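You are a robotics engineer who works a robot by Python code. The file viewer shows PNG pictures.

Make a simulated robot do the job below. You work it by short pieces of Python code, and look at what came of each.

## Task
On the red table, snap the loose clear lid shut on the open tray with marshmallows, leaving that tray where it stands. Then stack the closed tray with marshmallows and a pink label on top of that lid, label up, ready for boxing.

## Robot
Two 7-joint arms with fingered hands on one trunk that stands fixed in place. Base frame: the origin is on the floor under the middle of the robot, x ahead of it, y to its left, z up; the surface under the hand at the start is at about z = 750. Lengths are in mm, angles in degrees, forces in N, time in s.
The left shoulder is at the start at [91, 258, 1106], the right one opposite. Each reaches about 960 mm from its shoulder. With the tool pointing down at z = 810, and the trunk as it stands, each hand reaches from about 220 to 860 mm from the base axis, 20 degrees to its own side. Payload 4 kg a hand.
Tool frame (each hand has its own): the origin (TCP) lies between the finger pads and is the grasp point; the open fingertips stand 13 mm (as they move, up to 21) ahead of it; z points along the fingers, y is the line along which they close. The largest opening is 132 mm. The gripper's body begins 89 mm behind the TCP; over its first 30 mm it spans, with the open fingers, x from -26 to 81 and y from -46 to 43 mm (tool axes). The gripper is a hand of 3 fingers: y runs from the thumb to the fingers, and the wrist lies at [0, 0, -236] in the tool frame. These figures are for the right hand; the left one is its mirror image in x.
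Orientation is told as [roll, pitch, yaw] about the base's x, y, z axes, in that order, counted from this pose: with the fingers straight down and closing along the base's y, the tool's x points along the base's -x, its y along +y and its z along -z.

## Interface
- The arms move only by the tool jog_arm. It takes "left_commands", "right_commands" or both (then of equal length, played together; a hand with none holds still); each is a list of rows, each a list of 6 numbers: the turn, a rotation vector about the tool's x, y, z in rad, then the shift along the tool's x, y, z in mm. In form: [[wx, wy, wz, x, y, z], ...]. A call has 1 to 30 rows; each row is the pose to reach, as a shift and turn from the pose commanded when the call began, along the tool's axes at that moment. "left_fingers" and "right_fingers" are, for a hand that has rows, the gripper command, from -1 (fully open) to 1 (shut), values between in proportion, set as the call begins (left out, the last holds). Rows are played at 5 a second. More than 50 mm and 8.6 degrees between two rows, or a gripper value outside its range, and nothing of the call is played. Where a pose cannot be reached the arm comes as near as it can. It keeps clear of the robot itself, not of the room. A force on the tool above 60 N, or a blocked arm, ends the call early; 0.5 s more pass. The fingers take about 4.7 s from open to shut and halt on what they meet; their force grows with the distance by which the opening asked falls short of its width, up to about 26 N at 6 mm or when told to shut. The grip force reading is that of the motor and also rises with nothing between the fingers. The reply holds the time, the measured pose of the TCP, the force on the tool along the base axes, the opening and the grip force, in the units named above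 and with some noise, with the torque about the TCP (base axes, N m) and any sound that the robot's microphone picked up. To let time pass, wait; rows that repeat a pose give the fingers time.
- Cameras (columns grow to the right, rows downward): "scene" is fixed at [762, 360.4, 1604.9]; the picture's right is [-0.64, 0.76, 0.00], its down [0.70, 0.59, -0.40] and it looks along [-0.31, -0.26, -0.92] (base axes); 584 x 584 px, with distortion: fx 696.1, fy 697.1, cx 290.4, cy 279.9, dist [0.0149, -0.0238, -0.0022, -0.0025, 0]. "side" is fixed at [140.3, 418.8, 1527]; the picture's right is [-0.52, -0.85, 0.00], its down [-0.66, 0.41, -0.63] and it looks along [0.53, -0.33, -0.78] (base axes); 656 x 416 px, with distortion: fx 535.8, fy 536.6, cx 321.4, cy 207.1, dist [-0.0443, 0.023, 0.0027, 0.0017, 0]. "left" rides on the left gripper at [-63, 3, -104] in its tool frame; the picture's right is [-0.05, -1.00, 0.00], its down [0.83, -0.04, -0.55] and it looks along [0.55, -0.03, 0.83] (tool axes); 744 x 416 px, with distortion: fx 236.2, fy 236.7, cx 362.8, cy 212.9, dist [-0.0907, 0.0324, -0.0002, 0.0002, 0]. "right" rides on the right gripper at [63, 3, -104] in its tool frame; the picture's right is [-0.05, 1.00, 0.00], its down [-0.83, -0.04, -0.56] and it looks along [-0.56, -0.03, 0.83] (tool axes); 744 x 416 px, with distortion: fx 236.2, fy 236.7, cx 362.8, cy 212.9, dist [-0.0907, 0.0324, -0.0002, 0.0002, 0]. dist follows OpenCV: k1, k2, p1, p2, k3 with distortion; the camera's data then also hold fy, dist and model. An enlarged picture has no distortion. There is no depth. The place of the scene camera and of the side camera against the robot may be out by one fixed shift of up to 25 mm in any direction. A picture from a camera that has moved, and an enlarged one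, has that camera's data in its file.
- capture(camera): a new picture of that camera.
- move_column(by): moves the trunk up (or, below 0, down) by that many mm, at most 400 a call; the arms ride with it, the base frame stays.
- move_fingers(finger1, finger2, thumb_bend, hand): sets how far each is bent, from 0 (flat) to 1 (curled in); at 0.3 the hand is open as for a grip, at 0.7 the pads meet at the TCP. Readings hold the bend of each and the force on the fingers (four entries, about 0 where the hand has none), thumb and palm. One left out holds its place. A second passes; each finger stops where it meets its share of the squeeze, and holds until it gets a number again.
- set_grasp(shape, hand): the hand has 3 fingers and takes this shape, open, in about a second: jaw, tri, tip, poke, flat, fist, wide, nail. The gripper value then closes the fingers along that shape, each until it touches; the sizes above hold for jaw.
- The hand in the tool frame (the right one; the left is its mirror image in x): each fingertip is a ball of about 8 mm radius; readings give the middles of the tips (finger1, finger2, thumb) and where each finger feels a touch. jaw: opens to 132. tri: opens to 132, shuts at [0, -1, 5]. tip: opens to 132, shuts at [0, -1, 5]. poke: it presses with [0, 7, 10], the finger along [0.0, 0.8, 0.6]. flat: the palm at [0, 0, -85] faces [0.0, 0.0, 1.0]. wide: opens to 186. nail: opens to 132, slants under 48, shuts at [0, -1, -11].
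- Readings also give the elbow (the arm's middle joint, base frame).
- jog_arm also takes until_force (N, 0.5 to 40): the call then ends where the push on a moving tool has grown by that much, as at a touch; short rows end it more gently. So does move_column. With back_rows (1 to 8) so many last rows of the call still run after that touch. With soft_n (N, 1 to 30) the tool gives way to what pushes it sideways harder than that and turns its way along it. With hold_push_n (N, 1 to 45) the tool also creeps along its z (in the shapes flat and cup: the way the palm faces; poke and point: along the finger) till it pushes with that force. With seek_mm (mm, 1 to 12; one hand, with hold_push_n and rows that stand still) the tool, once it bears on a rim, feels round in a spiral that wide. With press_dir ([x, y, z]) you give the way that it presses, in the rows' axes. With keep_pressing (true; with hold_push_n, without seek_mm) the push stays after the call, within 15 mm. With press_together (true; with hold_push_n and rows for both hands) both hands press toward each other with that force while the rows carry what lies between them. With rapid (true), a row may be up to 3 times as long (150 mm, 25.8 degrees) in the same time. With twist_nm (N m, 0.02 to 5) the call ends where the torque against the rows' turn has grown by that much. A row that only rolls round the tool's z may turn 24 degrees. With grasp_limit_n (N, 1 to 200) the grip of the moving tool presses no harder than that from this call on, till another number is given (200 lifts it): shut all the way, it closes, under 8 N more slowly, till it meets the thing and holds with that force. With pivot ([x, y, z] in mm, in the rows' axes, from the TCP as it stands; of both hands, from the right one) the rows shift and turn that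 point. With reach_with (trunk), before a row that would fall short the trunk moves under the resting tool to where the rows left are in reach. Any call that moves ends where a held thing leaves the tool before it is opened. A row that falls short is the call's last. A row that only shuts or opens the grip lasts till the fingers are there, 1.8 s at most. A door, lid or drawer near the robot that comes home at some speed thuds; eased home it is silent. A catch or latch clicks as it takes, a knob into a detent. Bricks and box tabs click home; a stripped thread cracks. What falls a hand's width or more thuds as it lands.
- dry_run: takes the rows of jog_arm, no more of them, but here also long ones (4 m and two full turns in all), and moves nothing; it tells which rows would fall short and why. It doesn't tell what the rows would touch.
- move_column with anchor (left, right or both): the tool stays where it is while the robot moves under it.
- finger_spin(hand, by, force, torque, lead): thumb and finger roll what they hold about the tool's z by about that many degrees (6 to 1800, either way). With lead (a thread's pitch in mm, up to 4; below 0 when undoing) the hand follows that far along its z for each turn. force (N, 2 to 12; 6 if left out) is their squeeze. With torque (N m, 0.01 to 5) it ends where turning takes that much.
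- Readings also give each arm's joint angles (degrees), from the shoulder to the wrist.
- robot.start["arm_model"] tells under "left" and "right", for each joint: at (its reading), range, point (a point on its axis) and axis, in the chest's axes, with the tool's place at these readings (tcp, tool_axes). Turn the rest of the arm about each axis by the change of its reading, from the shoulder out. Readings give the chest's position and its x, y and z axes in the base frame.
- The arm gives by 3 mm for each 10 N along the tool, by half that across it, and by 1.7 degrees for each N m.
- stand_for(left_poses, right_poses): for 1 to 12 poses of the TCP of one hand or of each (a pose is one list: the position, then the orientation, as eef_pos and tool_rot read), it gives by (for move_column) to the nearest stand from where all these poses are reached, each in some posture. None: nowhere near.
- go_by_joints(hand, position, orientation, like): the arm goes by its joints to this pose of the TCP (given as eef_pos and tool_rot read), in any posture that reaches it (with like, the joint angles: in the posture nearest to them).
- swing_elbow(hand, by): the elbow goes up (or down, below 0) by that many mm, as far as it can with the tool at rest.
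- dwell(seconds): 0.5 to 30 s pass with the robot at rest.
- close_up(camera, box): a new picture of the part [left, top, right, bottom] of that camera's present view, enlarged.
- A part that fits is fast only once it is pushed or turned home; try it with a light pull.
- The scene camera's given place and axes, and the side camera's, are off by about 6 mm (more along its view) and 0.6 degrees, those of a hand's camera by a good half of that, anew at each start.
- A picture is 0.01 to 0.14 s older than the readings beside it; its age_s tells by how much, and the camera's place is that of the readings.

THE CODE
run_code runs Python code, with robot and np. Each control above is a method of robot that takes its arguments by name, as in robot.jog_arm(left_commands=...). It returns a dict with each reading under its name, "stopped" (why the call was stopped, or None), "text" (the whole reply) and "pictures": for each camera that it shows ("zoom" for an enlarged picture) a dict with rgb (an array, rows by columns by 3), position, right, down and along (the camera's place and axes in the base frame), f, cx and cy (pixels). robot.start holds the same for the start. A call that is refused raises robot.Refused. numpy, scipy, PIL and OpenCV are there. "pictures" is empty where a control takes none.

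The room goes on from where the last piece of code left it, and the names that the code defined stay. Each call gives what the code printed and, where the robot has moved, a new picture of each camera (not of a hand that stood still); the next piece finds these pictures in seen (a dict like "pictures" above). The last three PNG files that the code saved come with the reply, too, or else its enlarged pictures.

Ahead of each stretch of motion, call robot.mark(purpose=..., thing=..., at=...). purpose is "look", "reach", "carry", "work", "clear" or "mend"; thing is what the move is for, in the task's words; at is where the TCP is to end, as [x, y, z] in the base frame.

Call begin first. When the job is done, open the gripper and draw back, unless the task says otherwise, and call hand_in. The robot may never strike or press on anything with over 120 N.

Request:
begin()

```text
The code runs in /workdir/runs/start0.
time_s: 0.0
left_eef_pos: [524.3, 430.2, 1019.6]
left_tool_rot: [-0.1, 0.2, 0.0]
left_force: [-0.1, -0.1, 0.1]
left_torque: [-0.01, 0.01, -0.02]
left_grip_width: 131.8
left_grasp_force: 0.0
left_shape: jaw
left_bend: [0.3, 0.3, 0.3]
left_finger forces: [0.0, 0.0, 0.0, 0.0, 0.0, 0.0]
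left_fingertips: [[-11.5, 75.0, 4.9], [12.2, 74.4, 4.9], [-0.2, -75.3, 4.5]]
left_joint angles: [93.8, 73.5, -54.7, 94.8, -91.1, 115.2, -69.9]
left_elbow: [212.6, 575.5, 1102.3]
right_eef_pos: [542.7, -61.1, 1032.9]
right_tool_rot: [-0.2, 0.0, 0.0]
right_force: [0.2, 0.1, 0.7]
right_torque: [0.01, 0.0, 0.0]
right_grip_width: 131.8
right_grasp_force: 0.0
right_shape: jaw
right_bend: [0.3, 0.3, 0.3]
right_finger forces: [0.0, 0.0, 0.0, 0.1, 0.0, 0.0]
right_fingertips: [[12.4, 74.1, 5.0], [-12.0, 73.8, 5.4], [0.2, -75.7, 3.4]]
right_joint angles: [102.2, 26.8, -62.8, 109.7, 97.4, -115.3, -5.9]
right_elbow: [409.1, -384.1, 1109.6]
trunk travel left (down, up): [-150.0, 312.0]
chest position: [58.6, 1.8, 1115.3]
chest axes: [[0.9682, -0.0006, -0.2503], [0.0002, 1.0, -0.0015], [0.2503, 0.0014, 0.9682]]
at 0 s; pictures: scene, right, left, side
```

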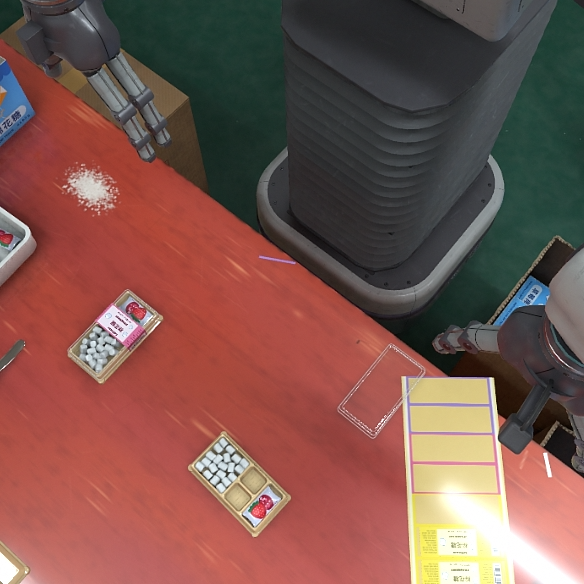

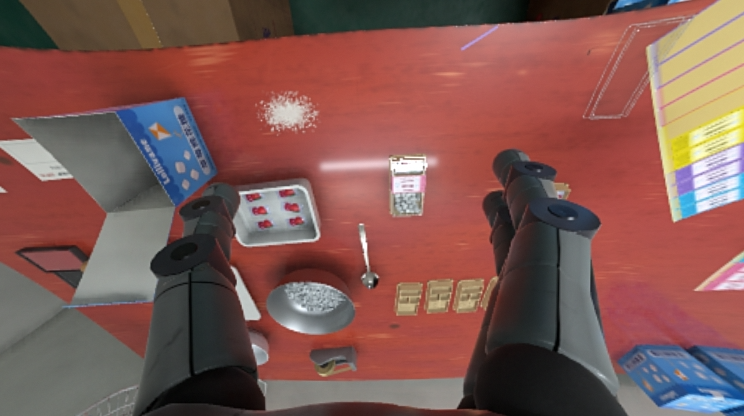

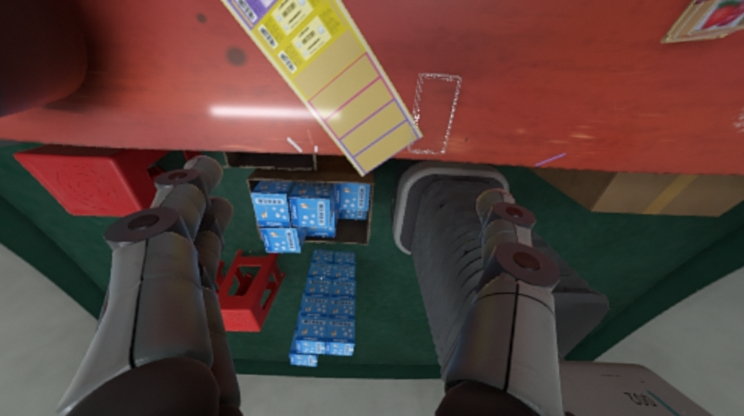

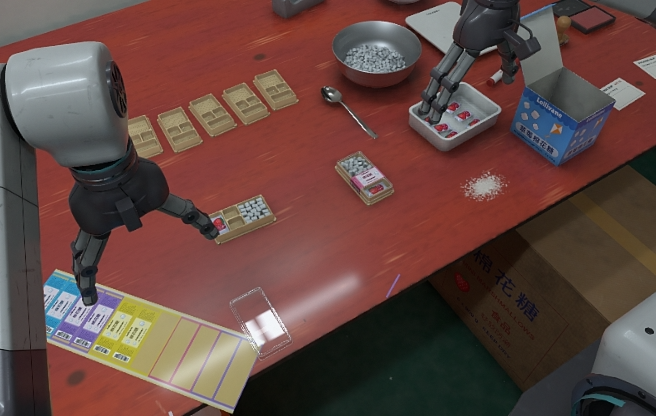

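```python
from PIL import Image
import cv2, json
print(robot.start.keys())
for k,v in robot.start['pictures'].items():
    print(k,{a:(b if a!='rgb' else b.shape) for a,b in v.items()})
print(robot.start['arm_model'])
Z={}
def zoom(name,cam,box):
    r=robot.close_up(camera=cam,box=box)
    p=r['pictures']['zoom']; Z[name]=p
    Image.fromarray(p['rgb']).save(name+'.png')
    print(name,{a:(b if a!='rgb' else b.shape) for a,b in p.items()})
    return p
zoom('sc_lid','scene',[325,335,437,447])
zoom('sc_open','scene',[180,425,300,545])
zoom('sc_closed','scene',[58,278,172,392])
```

```text
dict_keys(['stopped', 'text', 'time_s', 'left_eef_pos', 'left_tool_rot', 'left_force', 'left_torque', 'left_grip_width', 'left_grasp_force', 'left_shape', 'left_bend', 'left_finger forces', 'left_fingertips', 'left_joint angles', 'left_elbow', 'right_eef_pos', 'right_tool_rot', 'right_force', 'right_torque', 'right_grip_width', 'right_grasp_force', 'right_shape', 'right_bend', 'right_finger forces', 'right_fingertips', 'right_joint angles', 'right_elbow', 'trunk travel left (down, up)', 'chest position', 'chest axes', 'pictures', 'arm_model'])
scene {'position': array([ 762. ,  360.4, 1604.9]), 'right': array([-0.6448,  0.7644,  0.    ]), 'down': array([ 0.7003,  0.5908, -0.4006]), 'along': array([-0.3062, -0.2583, -0.9163]), 'f': 696.1, 'cx': 290.4, 'cy': 279.9, 'fy': 697.1, 'dist': array([ 0.0149, -0.0238, -0.0022, -0.0025,  0.    ]), 'model': 'radial', 'age_s': 0.095, 'rgb': (584, 584, 3)}
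right {'position': array([ 482.4,  -58.4, 1138.5]), 'right': array([ 5.200e-02,  9.986e-01, -6.000e-04]), 'down': array([ 0.8303, -0.0429,  0.5555]), 'along': array([ 0.5547, -0.0293, -0.8315]), 'f': 236.2, 'cx': 362.8, 'cy': 212.9, 'fy': 236.7, 'dist': array([-0.0907,  0.0324, -0.0002,  0.0002,  0.    ]), 'model': 'radial', 'age_s': 0.034, 'rgb': (416, 744, 3)}
left {'position': array([ 587.6,  434.9, 1122.6]), 'right': array([ 5.230e-02, -9.986e-01,  4.000e-04]), 'down': array([-0.8296, -0.0433,  0.5566]), 'along': array([-0.5558, -0.0295, -0.8307]), 'f': 236.2, 'cx': 362.8, 'cy': 212.9, 'fy': 236.7, 'dist': array([-0.0907,  0.0324, -0.0002,  0.0002,  0.    ]), 'model': 'radial', 'age_s': 0.026, 'rgb': (416, 744, 3)}
side {'position': array([ 140.3,  418.8, 1527. ]), 'right': array([-0.5225, -0.8526,  0.    ]), 'down': array([-0.6647,  0.4074, -0.6263]), 'along': array([ 0.534 , -0.3273, -0.7796]), 'f': 535.8, 'cx': 321.4, 'cy': 207.1, 'fy': 536.6, 'dist': array([-0.0443,  0.023 ,  0.0027,  0.0017,  0.    ]), 'model': 'radial', 'age_s': 0.104, 'rgb': (416, 656, 3)}
{'left': {'at': [93.75, 73.5, -54.71, 94.78, -91.12, 115.2, -69.88], 'range': [[-66.0, 170.0], [-23.0, 147.0], [-147.0, 147.0], [2.0, 144.0], [-164.0, 164.0], [-115.0, 115.0], [-172.0, 172.0]], 'point': [[34.3, 183.0, 0.2], [34.3, 256.5, 0.3], [63.1, 354.3, 2.5], [153.7, 574.9, 27.4], [249.7, 567.3, 104.5], [408.8, 427.2, 257.5], [422.8, 427.3, 204.3]], 'axis': [[0.0004, -1.0, -0.0014], [-0.0703, -0.0014, 0.9975], [-0.283, -0.9589, -0.0213], [0.6101, -0.1628, -0.7755], [-0.714, 0.3115, -0.6271], [0.3317, 0.9392, 0.089], [-0.2539, -0.002, 0.9672]], 'slides': [False, False, False, False, False, False, False], 'tcp': [468.8, 427.7, 28.9], 'tool_axes': [[-0.9672, -0.0006, -0.2539], [-0.0011, 1.0, 0.0018], [0.2539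, 0.002, -0.9672]]}, 'right': {'at': [102.23, 26.77, -62.83, 109.66, 97.37, -115.26, -5.94], 'range': [[-66.0, 170.0], [-23.0, 147.0], [-147.0, 147.0], [2.0, 144.0], [-164.0, 164.0], [-115.0, 115.0], [-172.0, 172.0]], 'point': [[34.5, -186.3, -0.3], [34.5, -259.8, -0.4], [123.3, -305.7, 19.2], [339.8, -387.8, 81.9], [366.6, -285.6, 145.4], [424.6, -64.7, 272.7], [438.5, -64.6, 219.5]], 'axis': [[0.0004, -1.0, -0.0014], [0.2167, 0.0015, -0.9762], [0.8718, -0.4504, 0.1928], [-0.3934, -0.409, 0.8234], [-0.0184, 0.8989, 0.4378], [0.962, -0.1033, 0.2526], [0.2541, 0.0014, -0.9672]], 'slides': [False, False, False, False, False, False, False], 'tcp': [484.6, -64.4, 44.1], 'tool_axes': [[-0.9672, -0.0001, -0.2541], [-0.0005, 1.0, 0.0013], [0.2541, 0.0014, -0.9672]]}}
sc_lid {'position': array([ 762. ,  360.4, 1604.9]), 'right': array([-0.6448,  0.7644,  0.    ]), 'down': array([ 0.7003,  0.5908, -0.4006]), 'along': array([-0.3062, -0.2583, -0.9163]), 'f': 3619.4, 'cx': -180.1, 'cy': -285.8, 'age_s': 0.095, 'rgb': (584, 584, 3)}
sc_open {'position': array([ 762. ,  360.4, 1604.9]), 'right': array([-0.6448,  0.7644,  0.    ]), 'down': array([ 0.7003,  0.5908, -0.4006]), 'along': array([-0.3062, -0.2583, -0.9163]), 'f': 3385.3, 'cx': 535.8, 'cy': -704.8, 'age_s': 0.095, 'rgb': (584, 584, 3)}
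sc_closed {'position': array([ 762. ,  360.4, 1604.9]), 'right': array([-0.6448,  0.7644,  0.    ]), 'down': array([ 0.7003,  0.5908, -0.4006]), 'along': array([-0.3062, -0.2583, -0.9163]), 'f': 3573.7, 'cx': 1189.8, 'cy': 9.4, 'age_s': 0.095, 'rgb': (584, 584, 3)}
at 0 s; pictures: sc_lid.png, sc_open.png, sc_closed.png
```

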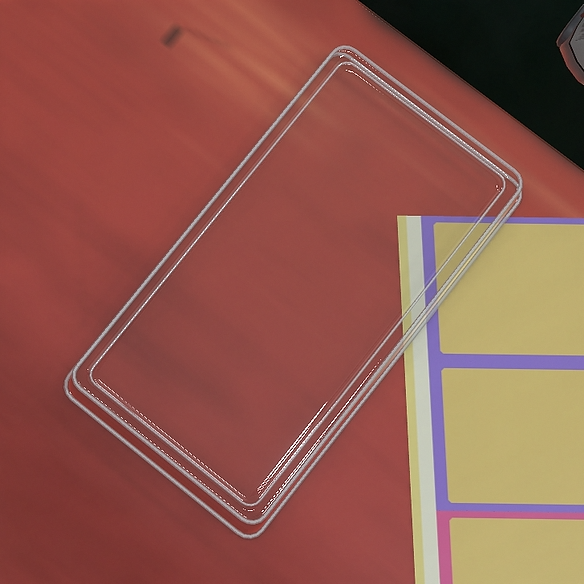

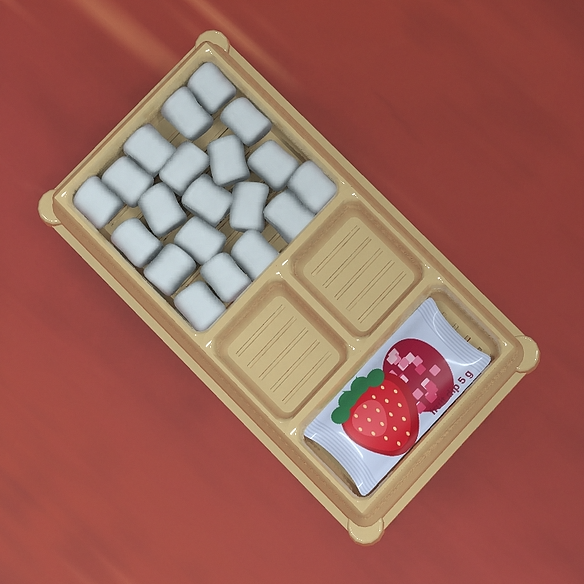

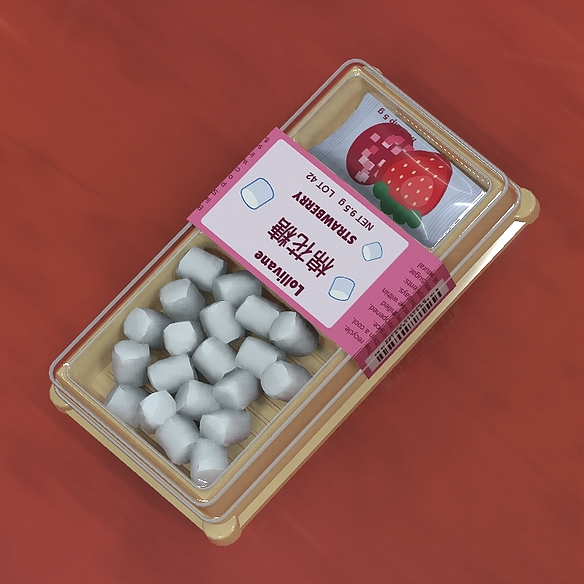

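```python
zoom('sd_lid','side',[195,280,327,364])
zoom('sd_open','side',[185,182,301,256])
zoom('sd_closed','side',[308,143,420,214])
```

```text
sd_lid {'position': array([ 140.3,  418.8, 1527. ]), 'right': array([-0.5225, -0.8526,  0.    ]), 'down': array([-0.6647,  0.4074, -0.6263]), 'along': array([ 0.534 , -0.3273, -0.7796]), 'f': 2646.7, 'cx': 628.2, 'cy': -359.4, 'age_s': 0.104, 'rgb': (418, 656, 3)}
sd_open {'position': array([ 140.3,  418.8, 1527. ]), 'right': array([-0.5225, -0.8526,  0.    ]), 'down': array([-0.6647,  0.4074, -0.6263]), 'along': array([ 0.534 , -0.3273, -0.7796]), 'f': 3015.8, 'cx': 770.9, 'cy': 142.4, 'age_s': 0.104, 'rgb': (418, 656, 3)}
sd_closed {'position': array([ 140.3,  418.8, 1527. ]), 'right': array([-0.5225, -0.8526,  0.    ]), 'down': array([-0.6647,  0.4074, -0.6263]), 'along': array([ 0.534 , -0.3273, -0.7796]), 'f': 3132.9, 'cx': 78.3, 'cy': 376.5, 'age_s': 0.104, 'rgb': (418, 656, 3)}
at 0 s; pictures: sd_lid.png, sd_open.png, sd_closed.png
```

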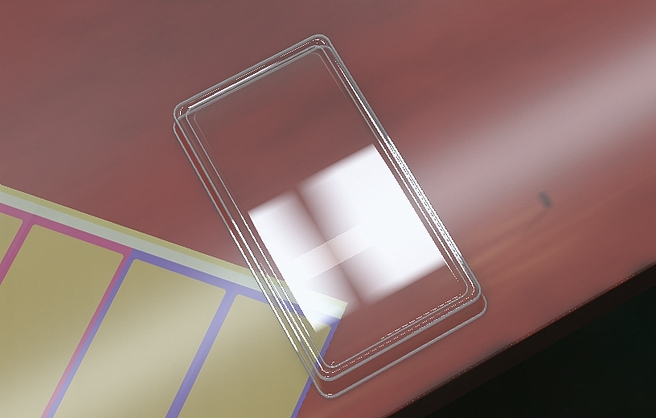

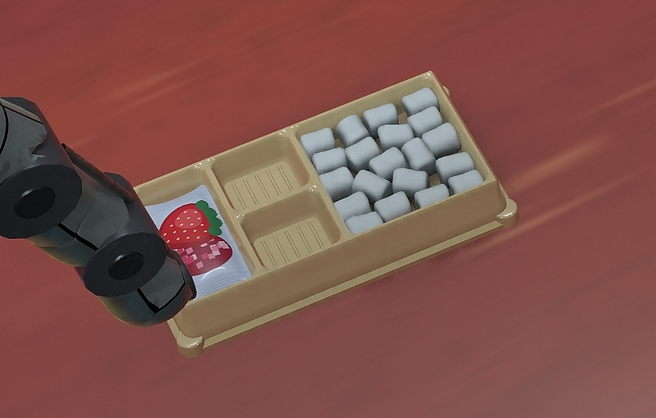

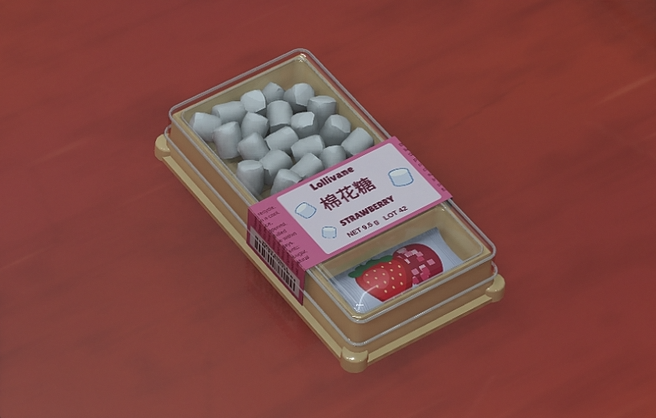

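```python
zoom('l_lid','left',[350,65,525,163])
zoom('r_closed','right',[335,145,480,226])
zoom('r_lid','right',[530,8,744,128])
```

```text
l_lid {'position': array([ 587.6,  434.9, 1122.6]), 'right': array([ 5.230e-02, -9.986e-01,  4.000e-04]), 'down': array([-0.8296, -0.0433,  0.5566]), 'along': array([-0.5558, -0.0295, -0.8307]), 'f': 925.9, 'cx': 61.1, 'cy': 613.0, 'age_s': 0.026, 'rgb': (417, 744, 3)}
r_closed {'position': array([ 482.4,  -58.4, 1138.5]), 'right': array([ 5.200e-02,  9.986e-01, -6.000e-04]), 'down': array([ 0.8303, -0.0429,  0.5555]), 'along': array([ 0.5547, -0.0293, -0.8315]), 'f': 1184.0, 'cx': 140.2, 'cy': 349.5, 'age_s': 0.034, 'rgb': (417, 744, 3)}
r_lid {'position': array([ 482.4,  -58.4, 1138.5]), 'right': array([ 5.200e-02,  9.986e-01, -6.000e-04]), 'down': array([ 0.8303, -0.0429,  0.5555]), 'along': array([ 0.5547, -0.0293, -0.8315]), 'f': 739.8, 'cx': -501.6, 'cy': 682.8, 'age_s': 0.034, 'rgb': (417, 744, 3)}
at 0 s; pictures: l_lid.png, r_closed.png, r_lid.png
```

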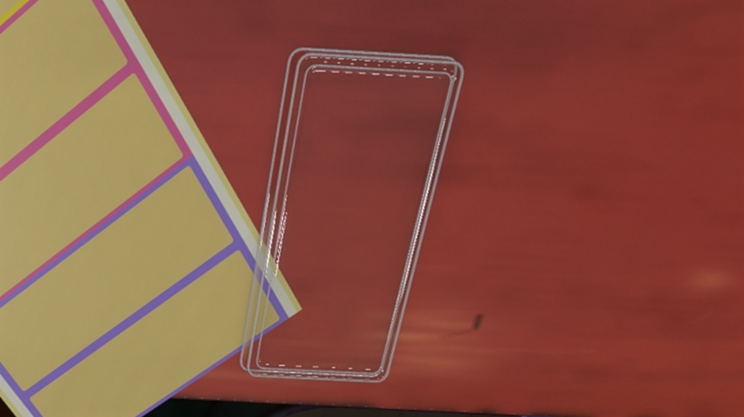

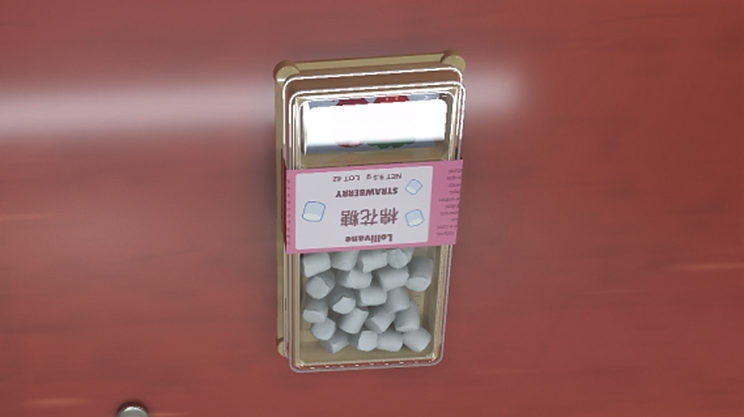

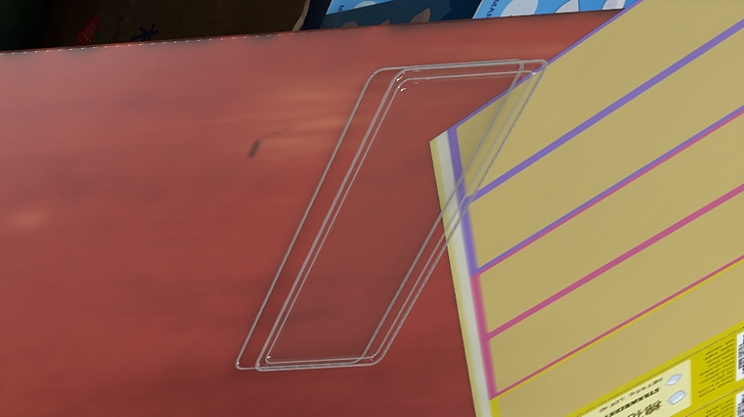

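```python
from scipy.spatial.transform import Rotation as Rot
from scipy.optimize import least_squares
np.set_printoptions(precision=2,suppress=True,linewidth=150)
def camR(p):
    R=np.array([p['right'],p['down'],p['along']],float).T
    u,s,vt=np.linalg.svd(R); return u@vt
def norm_pt(p,uv):
    fy=p.get('fy',p['f'])
    if 'dist' in p and p['dist'] is not None:
        K=np.array([[p['f'],0,p['cx']],[0,fy,p['cy']],[0,0,1]])
        q=cv2.undistortPointsIter(np.array([[uv]],float),K,np.array(p['dist'],float),None,None,(3,100,1e-9))[0,0]
        return q
    return np.array([(uv[0]-p['cx'])/p['f'],(uv[1]-p['cy'])/fy])
def ray(p,uv):
    q=norm_pt(p,uv); d=camR(p)@np.array([q[0],q[1],1]); return np.array(p['position'],float),d/np.linalg.norm(d)
def onz(p,uv,z):
    o,d=ray(p,uv); return o+d*(z-o[2])/d[2]
def tri(obs):
    A=np.zeros((3,3));b=np.zeros(3);rs=[ray(p,uv) for p,uv in obs]
    for o,d in rs:
        M=np.eye(3)-np.outer(d,d);A+=M;b+=M@o
    X=np.linalg.solve(A,b)
    return X,[round(float(np.linalg.norm(np.cross(X-o,d))),2) for o,d in rs]
def proj(p,X):
    X=np.atleast_2d(X);c=(X-np.array(p['position']))@camR(p);x=c[:,0]/c[:,2];y=c[:,1]/c[:,2]
    if 'dist' in p and p['dist'] is not None:
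        k1,k2,p1,p2,k3=p['dist'];r2=x*x+y*y;k=1+k1*r2+k2*r2*r2+k3*r2**3
        x,y=x*k+2*p1*x*y+p2*(r2+2*x*x),y*k+p1*(r2+2*y*y)+2*p2*x*y
    return np.stack([x*p['f']+p['cx'],y*p.get('fy',p['f'])+p['cy']],1)
mark={'sc_lid':(172,37),'sd_lid':(545,199),'l_lid':(477,321),'r_lid':(253,149)}
corner={'sc_lid':(398,215),'sd_lid':(348,303),'l_lid':(301,310),'r_lid':(430,142)}
for f in (mark,corner):
    for k,uv in f.items(): print(k,onz(Z[k],uv,750))
    print('all',tri([(Z[k],uv) for k,uv in f.items()]))
    print('hands',tri([(Z[k],f[k]) for k in ('l_lid','r_lid')]))
    print('fixed',tri([(Z[k],f[k]) for k in ('sc_lid','sd_lid')]))
zoom('l_closed','left',[620,0,744,70])
zoom('r_open','right',[500,150,640,228])
zoom('r_strip','right',[420,5,540,72])
```

```text
sc_lid [486.79 242.54 750.  ]
sd_lid [489.87 235.98 750.  ]
l_lid [487.36 262.92 750.  ]
r_lid [485.11 263.09 750.  ]
all (array([486.83, 249.76, 756.65]), [6.65, 11.94, 14.75, 6.29])
hands (array([486.17, 262.94, 749.72]), [1.1, 1.1])
fixed (array([487.81, 240.19, 754.87]), [3.01, 3.01])
sc_lid [487.25 312.48 750.  ]
sd_lid [491.28 306.73 750.  ]
l_lid [487.98 334.08 750.  ]
r_lid [486.53 336.77 750.  ]
all (array([488.11, 320.06, 759.22]), [7.36, 11.98, 15.99, 5.42])
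hands (array([487.44, 334.68, 751.67]), [0.97, 0.97])
fixed (array([488.78, 310.21, 755.94]), [2.62, 2.62])
l_closed {'position': array([ 587.6,  434.9, 1122.6]), 'right': array([ 0.05, -1.  ,  0.  ]), 'down': array([-0.83, -0.04,  0.56]), 'along': array([-0.56, -0.03, -0.83]), 'f': 1215.5, 'cx': -1289.3, 'cy': 1142.0, 'age_s': 0.026, 'rgb': (417, 744, 3)}
r_open {'position': array([ 482.4,  -58.4, 1138.5]), 'right': array([ 0.05,  1.  , -0.  ]), 'down': array([ 0.83, -0.04,  0.56]), 'along': array([ 0.55, -0.03, -0.83]), 'f': 1139.6, 'cx': -681.5, 'cy': 330.6, 'age_s': 0.034, 'rgb': (417, 744, 3)}
r_strip {'position': array([ 482.4,  -58.4, 1138.5]), 'right': array([ 0.05,  1.  , -0.  ]), 'down': array([ 0.83, -0.04,  0.56]), 'along': array([ 0.55, -0.03, -0.83]), 'f': 1300.9, 'cx': -311.2, 'cy': 1217.9, 'age_s': 0.034, 'rgb': (417, 744, 3)}
at 0 s; pictures: l_closed.png, r_open.png, r_strip.png
```

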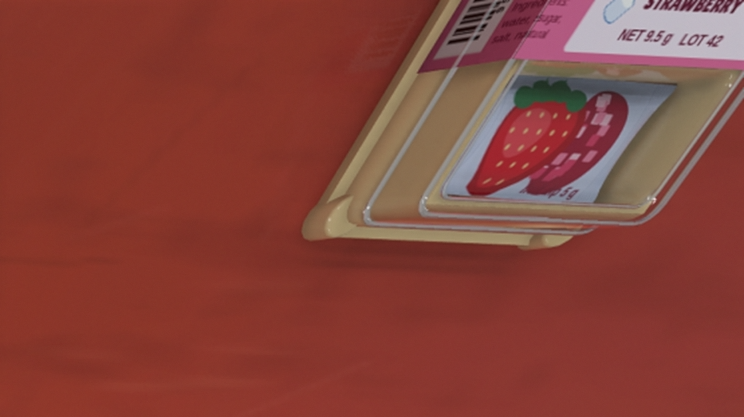

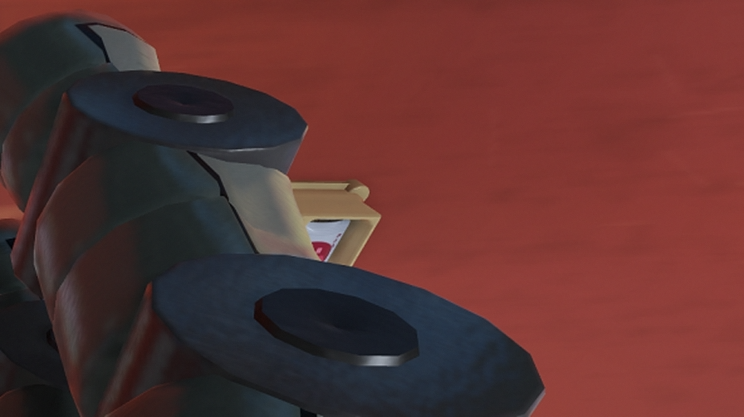

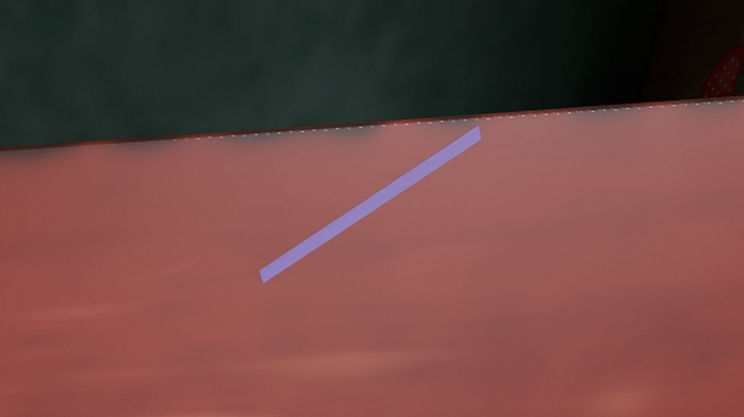

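```python
def zoom(name,cam,box,save=True):
    r=robot.close_up(camera=cam,box=[int(b) for b in box])
    p=r['pictures']['zoom']; p['cam']=cam; Z[name]=p
    if save: Image.fromarray(p['rgb']).save(name+'.png')
    return p
for k in Z: Z[k]['cam']={'sc':'scene','sd':'side','l':'left','r':'right'}[k.split('_')[0]]
zoom('l_strip','left',[495,128,615,195])
zoom('sc_strip','scene',[228,210,328,310])
zoom('sd_strip','side',[338,250,448,320])
```

```text
at 0 s; pictures: l_strip.png, sc_strip.png, sd_strip.png
```

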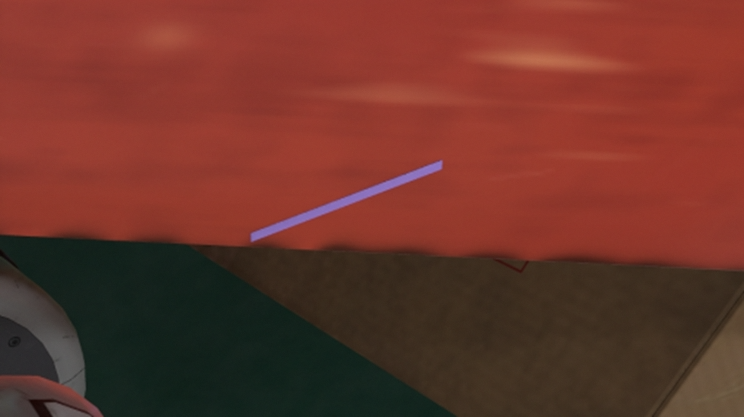

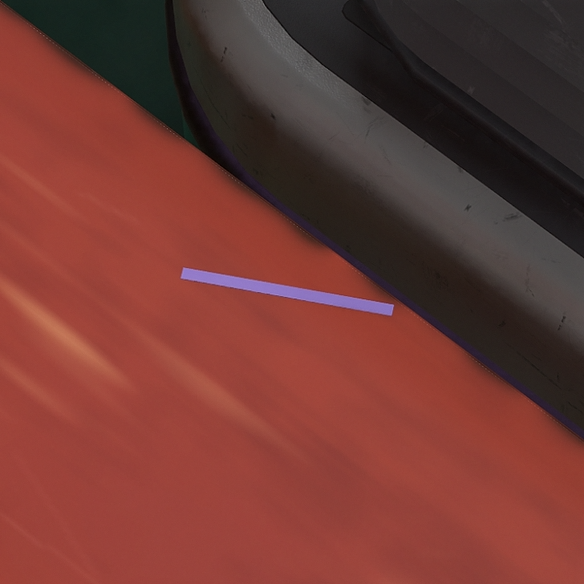

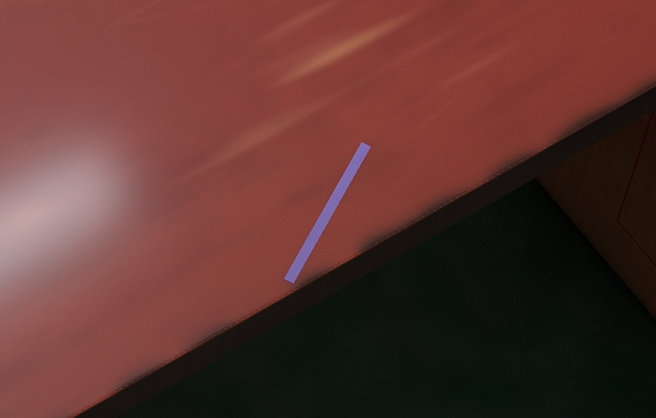

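```python
zoom('l_sheet','left',[200,35,460,181])
zoom('sc_sheet','scene',[385,365,525,505])
zoom('sd_sheet','side',[110,305,285,416])
```

```text
at 0 s; pictures: l_sheet.png, sc_sheet.png, sd_sheet.png
```

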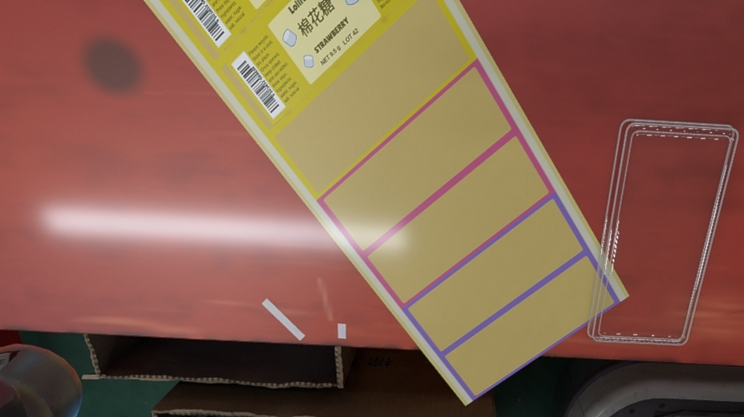

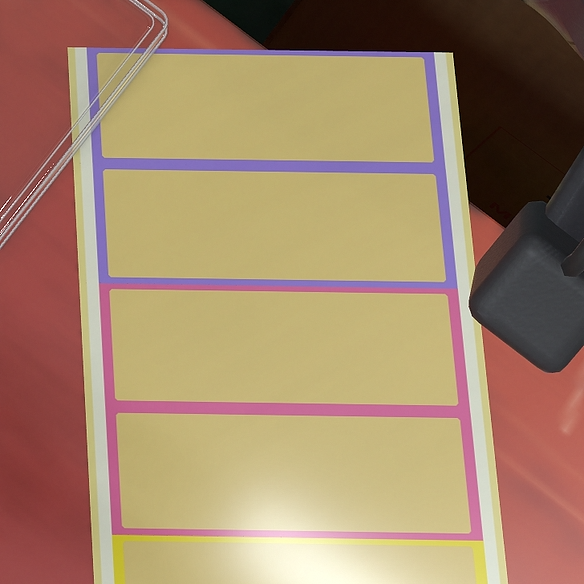

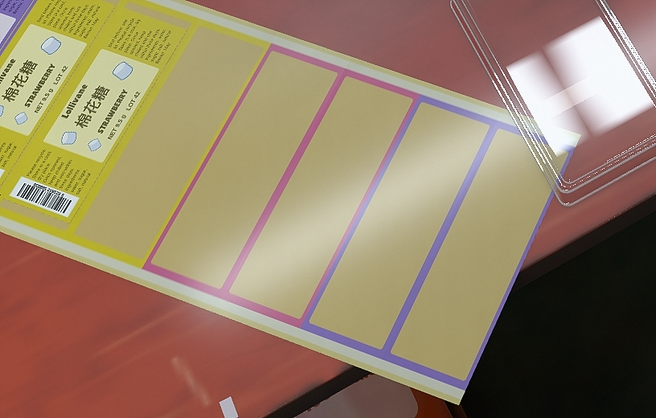

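```python
zoom('r_far','right',[325,215,520,324])
zoom('sd_far','side',[170,40,390,180])
zoom('r_sheet','right',[520,30,744,230])
```

```text
at 0 s; pictures: r_far.png, sd_far.png, r_sheet.png
```

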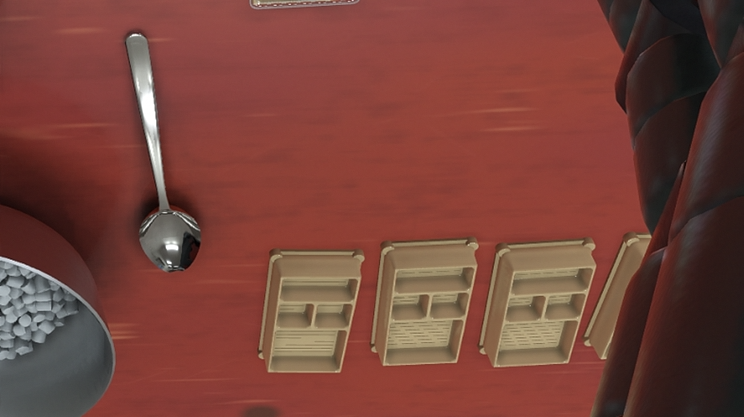

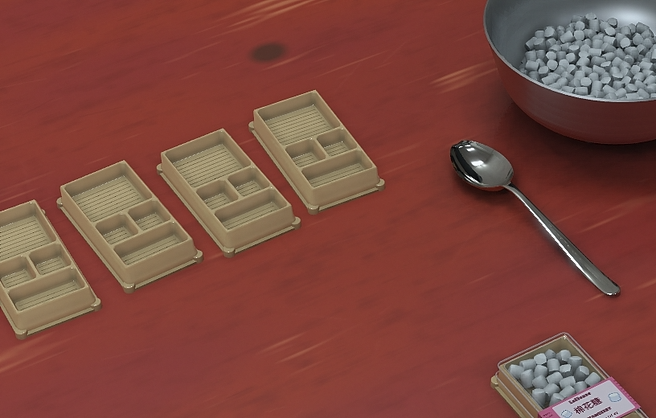

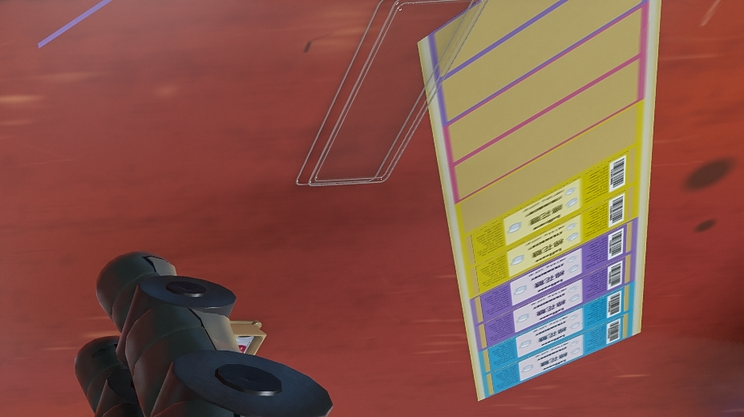

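```python
F={
'mark':(0,mark),'c1':(0.3,corner),
'sn':(0.1,{'l_strip':(251,238),'sc_strip':(393,310.5),'sd_strip':(289,281),'r_strip':(480,132.5)}),
'sf':(0.1,{'l_strip':(442,164.5),'sc_strip':(182,273),'sd_strip':(366,144),'r_strip':(261.5,277)}),
'c2':(0.3,{'l_sheet':(466,405),'sc_sheet':(453.5,52.5),'sd_sheet':(459,405)}),
'pyr':(0.3,{'l_sheet':(478,58),'sc_sheet':(112,534),'sd_sheet':(271,44),'r_sheet':(454,204)}),
'pyl':(0.3,{'l_sheet':(317,200),'sc_sheet':(483,540),'sd_sheet':(142,268),'r_sheet':(644,99)}),
'lab1':(None,{'sc_closed':(278,127),'sd_closed':(453,197),'r_closed':(284,169)}),
'lab2':(None,{'sc_closed':(188,220),'sd_closed':(393,136),'r_closed':(287,254)}),
'cubeA':(None,{'sc_closed':(257,193),'sd_closed':(400,177),'r_closed':(313.5,213)}),
'cubeB':(None,{'sc_closed':(372,251),'sd_closed':(329,232),'r_closed':(414,186),'l_closed':(619,9)}),
'cubeC':(None,{'sc_closed':(341.5,288.5),'sd_closed':(305.5,210),'r_closed':(415,218)}),
'foot':(None,{'sc_closed':(525,205),'sd_closed':(354,357),'r_closed':(453,62),'l_closed':(325,221)}),
'ft1':(None,{'r_far':(275,254),'sd_far':(380,183)}),
'ft2':(None,{'r_far':(359,255),'sd_far':(313,208)}),
'ft3':(None,{'r_far':(590,244),'sd_far':(129,287)}),
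}
CAMS=['scene','side','left','right']
def corr(p,c):
    # c: rotvec(3, camera axes, deg), shift(3, camera axes)
    R=camR(p);q=dict(p);q['position']=np.array(p['position'])+R@c[3:6]
    R2=R@Rot.from_rotvec(np.radians(c[:3])).as_matrix()
    q['right'],q['down'],q['along']=R2.T;return q
names=list(F)
def unpack(x):
    C={c:x[6*i:6*i+6] for i,c in enumerate(CAMS)};return C,x[24:27],x[27],x[28:].reshape(-1,3)
def res(x,verbose=False):
    C,sh,zt,P=unpack(x);r=[]
    for n,X in zip(names,P):
        dz,obs=F[n]
        if dz is not None:r.append((X[2]-zt-dz)/0.3)
        for k,uv in obs.items():
            e=proj(corr(Z[k],C[Z[k]['cam']]),X)[0]-uv
            if verbose:print(n,k,e,end=' | ')
            r+=list(e/(1.0 if not n.startswith('f') else 2.5))
        if verbose:print(X)
    for c in CAMS:
        R=camR(robot.start['pictures'][c])
        if c in('scene','side'):
            r+=list(C[c][:3]/0.4)+list((C[c][3:]-R.T@sh)/np.array([3.5,3.5,6]))
        else: r+=list(C[c][:3]/0.22)+list(C[c][3:]/np.array([2,2,3]))
    r+=list(sh/15)+[(zt-750)/3]
    return np.array(r)
x0=np.concatenate([np.zeros(27),[750]]+[tri([(Z[k],uv) for k,uv in F[n][1].items()])[0] for n in names])
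s=least_squares(res,x0,loss='soft_l1');res(s.x,True)
C,sh,zt,P=unpack(s.x);print(C,sh,zt,s.cost)
cov=np.linalg.inv(s.jac.T@s.jac);print(np.sqrt(np.diag(cov))[24:40])
def cc(k): return corr(Z[k],C[Z[k]['cam']])
```

```text
mark sc_lid [ 0.05 -0.27] | mark sd_lid [-0.01 -0.03] | mark l_lid [0.51 0.12] | mark r_lid [0.98 0.65] | [487.33 260.54 749.65]
c1 sc_lid [0.29 0.19] | c1 sd_lid [0.1  0.09] | c1 l_lid [ 0.55 -0.63] | c1 r_lid [-0.07 -0.47] | [488.47 332.09 750.26]
sn l_strip [-0.28 -0.71] | sn sc_strip [-0.33 -0.41] | sn sd_strip [-0.1   0.06] | sn r_strip [ 0.12 -0.19] | [452.38 123.89 750.06]
sf l_strip [-0.33  0.19] | sf sc_strip [-0.01 -0.13] | sf sd_strip [ 0.1  -0.09] | sf r_strip [-0.04  0.31] | [476.9   79.1  750.05]
c2 l_sheet [-0.53  0.18] | c2 sc_sheet [-0.27  0.3 ] | c2 sd_sheet [0.39 0.21] | [413.87 424.38 750.28]
pyr l_sheet [-0.17  0.4 ] | pyr sc_sheet [0.02 0.02] | pyr sd_sheet [ 0.06 -1.1 ] | pyr r_sheet [0.45 0.02] | [597.6  427.79 750.1 ]
pyl l_sheet [-0.18  0.41] | pyl sc_sheet [-0.11  0.19] | pyl sd_sheet [-0.17  0.27] | pyl r_sheet [-1.24 -0.39] | [530.41 510.91 750.41]
lab1 sc_closed [-1.08 -0.27] | lab1 sd_closed [0.09 0.93] | lab1 r_closed [0.94 0.07] | [657.99 -19.43 768.72]
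lab2 sc_closed [-0.22  0.02] | lab2 sd_closed [0.17 0.1 ] | lab2 r_closed [ 0.3  -0.08] | [690.54 -18.21 769.27]
cubeA sc_closed [0.2  0.38] | cubeA sd_closed [ 0.15 -1.07] | cubeA r_closed [-0.08 -0.77] | [674.2   -9.53 769.92]
cubeB sc_closed [0.62 0.  ] | cubeB sd_closed [-0.14  0.08] | cubeB r_closed [-0.65  0.65] | cubeB l_closed [0.05 0.06] | [666.33  24.18 769.71]
cubeC sc_closed [ 0.49 -0.11] | cubeC sd_closed [-0.44 -0.24] | cubeC r_closed [-0.71  0.11] | [678.37  25.38 769.75]
foot sc_closed [0.46 1.85] | foot sd_closed [-0.67  3.61] | foot r_closed [-0.8  -0.24] | foot l_closed [2.2  0.97] | [629.98  38.06 750.67]
ft1 r_far [-0.08  0.62] | ft1 sd_far [0.14 0.7 ] | [957.58   5.41 751.1 ]
ft2 r_far [ 0.04 -0.29] | ft2 sd_far [-0.07 -0.32] | [959.51  61.86 751.85]
ft3 r_far [ 0.09 -1.1 ] | ft3 sd_far [-0.28 -1.17] | [953.71 213.31 752.94]
{'scene': array([  0.08,  -0.34,   0.37,  17.54,  10.34, -23.34]), 'side': array([ -0.27,  -0.23,   0.04, -15.79,   5.94, -17.4 ]), 'left': array([0.19, 0.06, 0.07, 1.26, 1.12, 0.17]), 'right': array([ 0.07, -0.25, -0.02,  1.05,  0.33,  2.85])} [-1.79 21.92  9.22] 749.9221401513172 14.60474307198463
[4.32 4.76 5.58 2.26 2.14 1.94 2.27 2.16 2.08 2.27 2.18 1.88 2.26 2.16 1.92 2.27]
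at 0 s; pictures: none, as the robot has not moved
```

```python
from scipy.ndimage import map_coordinates, gaussian_filter
from scipy.optimize import minimize
def rrect(cx,cy,yaw,L,W,z,r=3,n=30,corners=True):
    a,b=L/2,W/2;pts=[]
    t=np.linspace(-1,1,n);t2=np.linspace(-1,1,n//2)
    pts+= [(x*(a-r),b) for x in t]+[(x*(a-r),-b) for x in t]+[(a,y*(b-r)) for y in t2]+[(-a,y*(b-r)) for y in t2]
    if corners:
        for sx in(1,-1):
            for sy in (1,-1):
                for an in np.radians([22,45,68]): pts.append((sx*(a-r+r*np.cos(an)),sy*(b-r+r*np.sin(an))))
    pts=np.array(pts);c,s_=np.cos(np.radians(yaw)),np.sin(np.radians(yaw))
    return np.stack([cx+c*pts[:,0]-s_*pts[:,1],cy+s_*pts[:,0]+c*pts[:,1],np.full(len(pts),z)],1)
for k,pts in {'sc_lid':[(343,42),(526,186),(252,543),(61,388)],'sd_lid':[(490,310),(324,402),(171,122),(322,42)]}.items():
    print(k,[onz(cc(k),uv,750.5) for uv in pts])
print('open feet',[onz(cc('sc_open'),uv,753) for uv in [(211,48),(521,353),(366,526),(56,207)]])
print('open top',[onz(cc('sc_open'),uv,768) for uv in [(207,43),(519,347),(362,519),(53,197)]])
print('open top sd',[onz(cc('sd_open'),uv,768) for uv in [(431,71),(497,181)]])
def up(name,box,s=3,out=None):
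    im=Image.fromarray(Z[name]['rgb']).crop(box);im=im.resize((im.width*s,im.height*s),Image.LANCZOS);im.save(out or name+'_up.png')
up('sc_lid',(50,340,330,560),4)
up('sd_lid',(280,250,510,410),5)
up('sd_closed',(280,200,520,385),5)
```

```text
sc_lid [array([461.09, 294.68, 750.5 ]), array([462.23, 352.01, 750.5 ]), array([575.97, 353.07, 750.5 ]), array([575.88, 294.85, 750.5 ])]
sd_lid [array([462.86, 294.93, 750.5 ]), array([463.33, 353.62, 750.5 ]), array([575.96, 352.5 , 750.5 ]), array([576.74, 295.84, 750.5 ])]
open feet [array([691.3, 206.8, 753. ]), array([697.8 , 315.79, 753.  ]), array([752.61, 312.88, 753.  ]), array([745.72, 203.58, 753.  ])]
open top [array([692.29, 208.28, 768.  ]), array([698.2 , 315.73, 768.  ]), array([752.26, 312.38, 768.  ]), array([744.77, 204.5 , 768.  ])]
open top sd [array([743.89, 204.46, 768.  ]), array([691.58, 207.62, 768.  ])]
at 0 s; pictures: sc_lid_up.png, sd_lid_up.png, sd_closed_up.png
```

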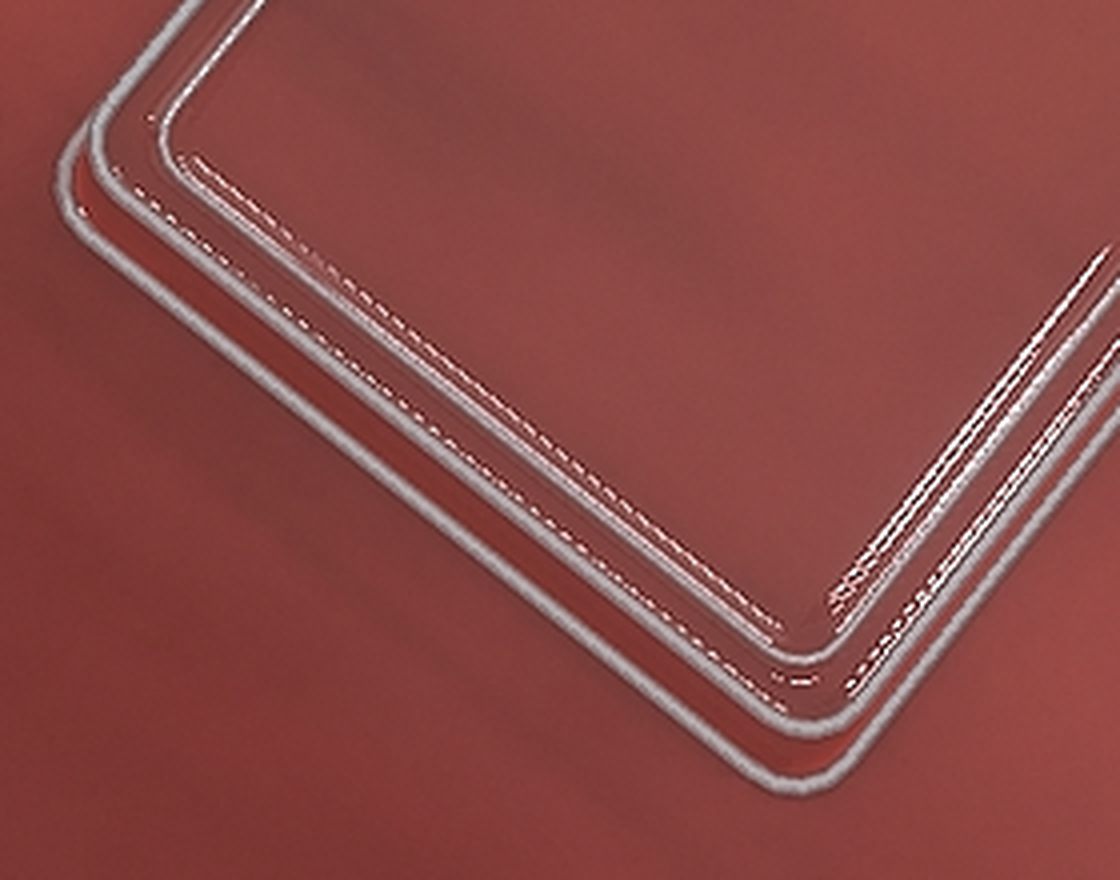

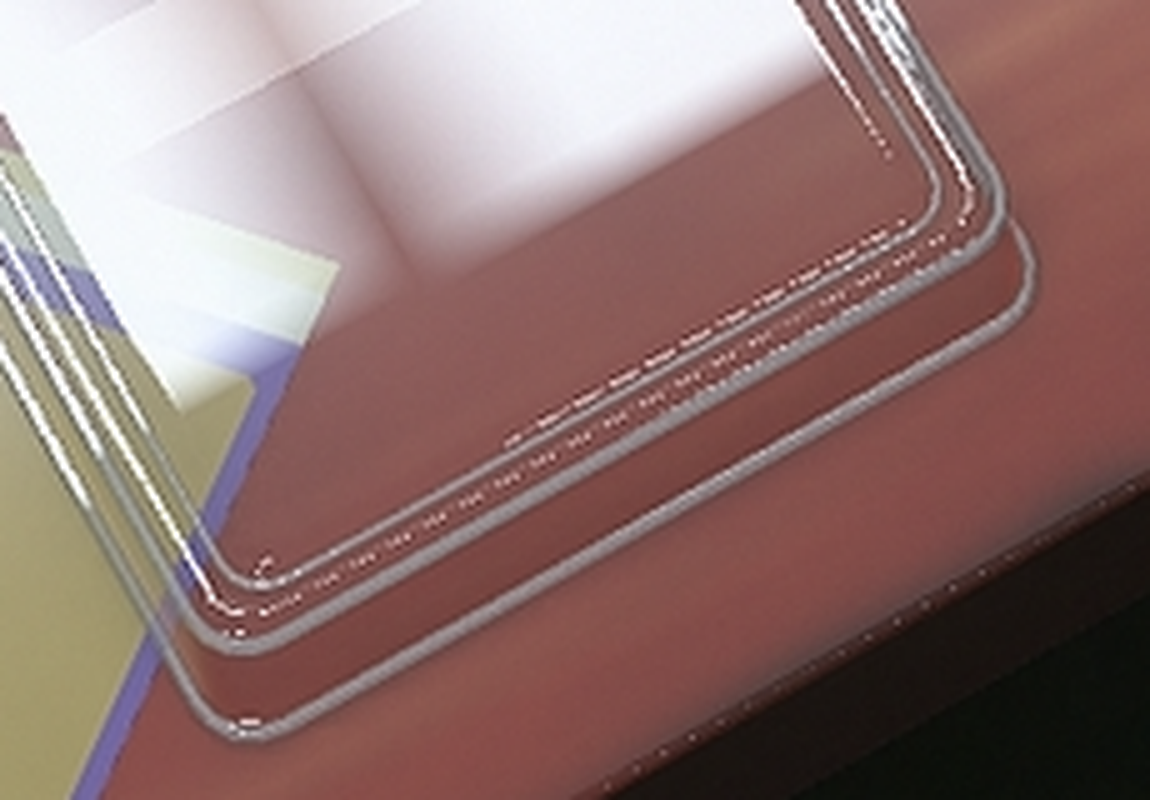

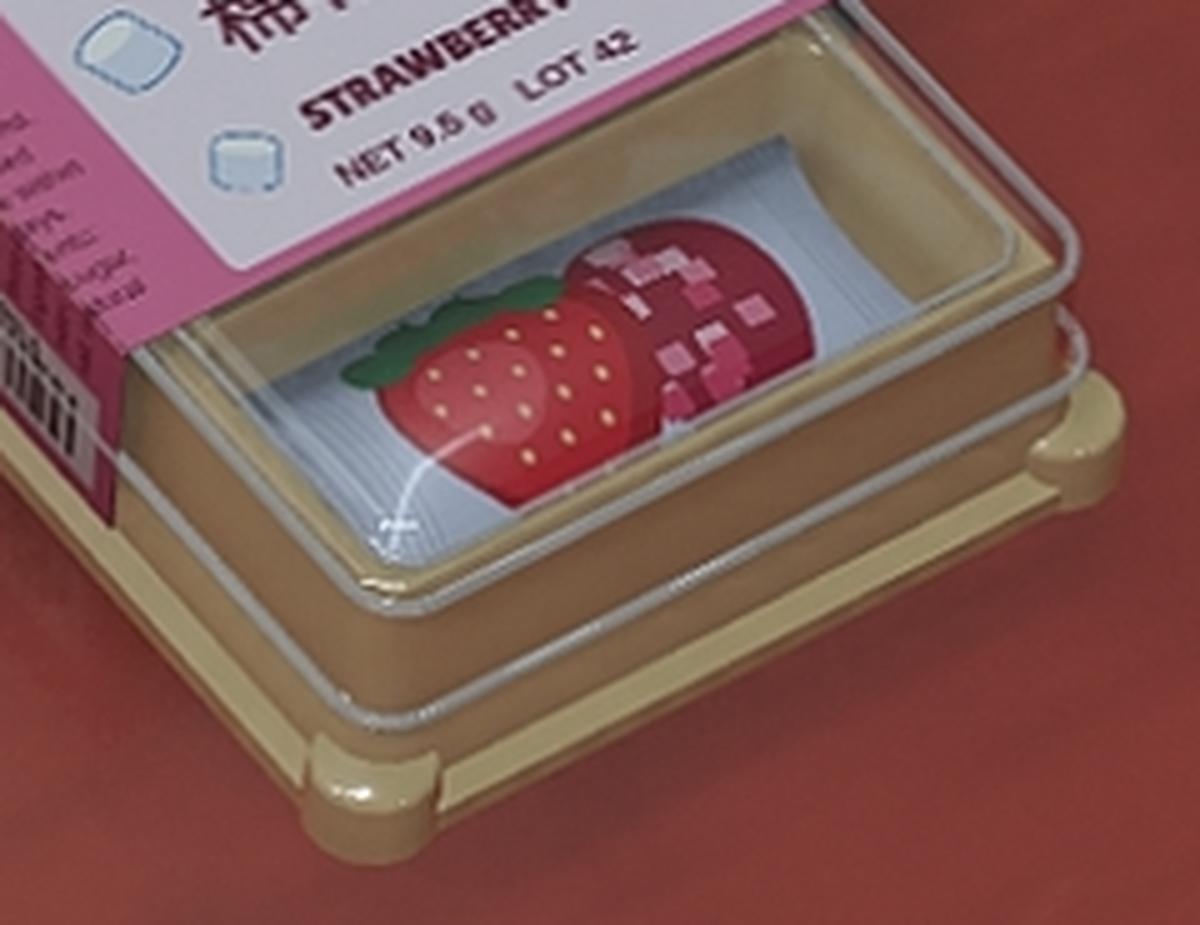

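```python
def ridge(p,s1=1.0,s2=3.0):
    g=p['rgb'][:,:,2].astype(float)*0.5+p['rgb'][:,:,1]*0.5
    g=np.minimum(g,190)
    return np.clip(gaussian_filter(g,s1)-gaussian_filter(g,s2),-8,25)
def samp(im,uv): return map_coordinates(im,[uv[:,1],uv[:,0]],order=1,mode='constant')
def overlay(p,sets,fn,s=2,box=None):
    im=cv2.resize(p['rgb'],None,fx=s,fy=s,interpolation=cv2.INTER_CUBIC)
    cols=[(0,255,0),(0,255,255),(255,255,0),(0,0,255),(255,0,255)]
    for X,c in zip(sets,cols):
        for u,v in proj(p,X):
            if abs(u)<5000 and abs(v)<5000: cv2.circle(im,(int(round((u+.5)*s-.5)),int(round((v+.5)*s-.5))),1,c,-1)
    if box: im=im[box[1]*s:box[3]*s,box[0]*s:box[2]*s]
    Image.fromarray(im).save(fn)
def lidrings(q): 
    cx,cy,yaw,L,W,z0,z1,L1,W1=q
    return [rrect(cx,cy,yaw,L,W,z0),rrect(cx,cy,yaw,L1,W1,z1)]
ks=['sc_lid','sd_lid','l_lid','r_lid'];cams={k:cc(k) for k in ks}
q=np.array([519,323.8,0,113,57.5,750.5,758.5,113,57.5])
for s1 in (2,1.2):
    R_={k:ridge(Z[k],s1,s1*3) for k in ks}
    f=lambda q:-sum(samp(R_[k],proj(cams[k],np.vstack(lidrings(q)))).mean() for k in ks)
    o=minimize(f,q,method='Nelder-Mead',options=dict(initial_simplex=np.vstack([q,q+np.eye(9)*0.7]),maxiter=3000,xatol=0.01,fatol=1e-3));q=o.x;print(q,o.fun)
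qlid=q
for k in ks[:3]: overlay(cams[k],lidrings(q),k+'_o.png')
```

```text
[519.65 323.66   0.06 112.55  58.47 750.21 759.94 110.64  56.15] -61.203177183437475
[519.69 323.66   0.03 112.69  58.44 750.24 759.95 110.61  56.27] -70.68309285084447
at 0 s; pictures: sc_lid_o.png, sd_lid_o.png, l_lid_o.png
```

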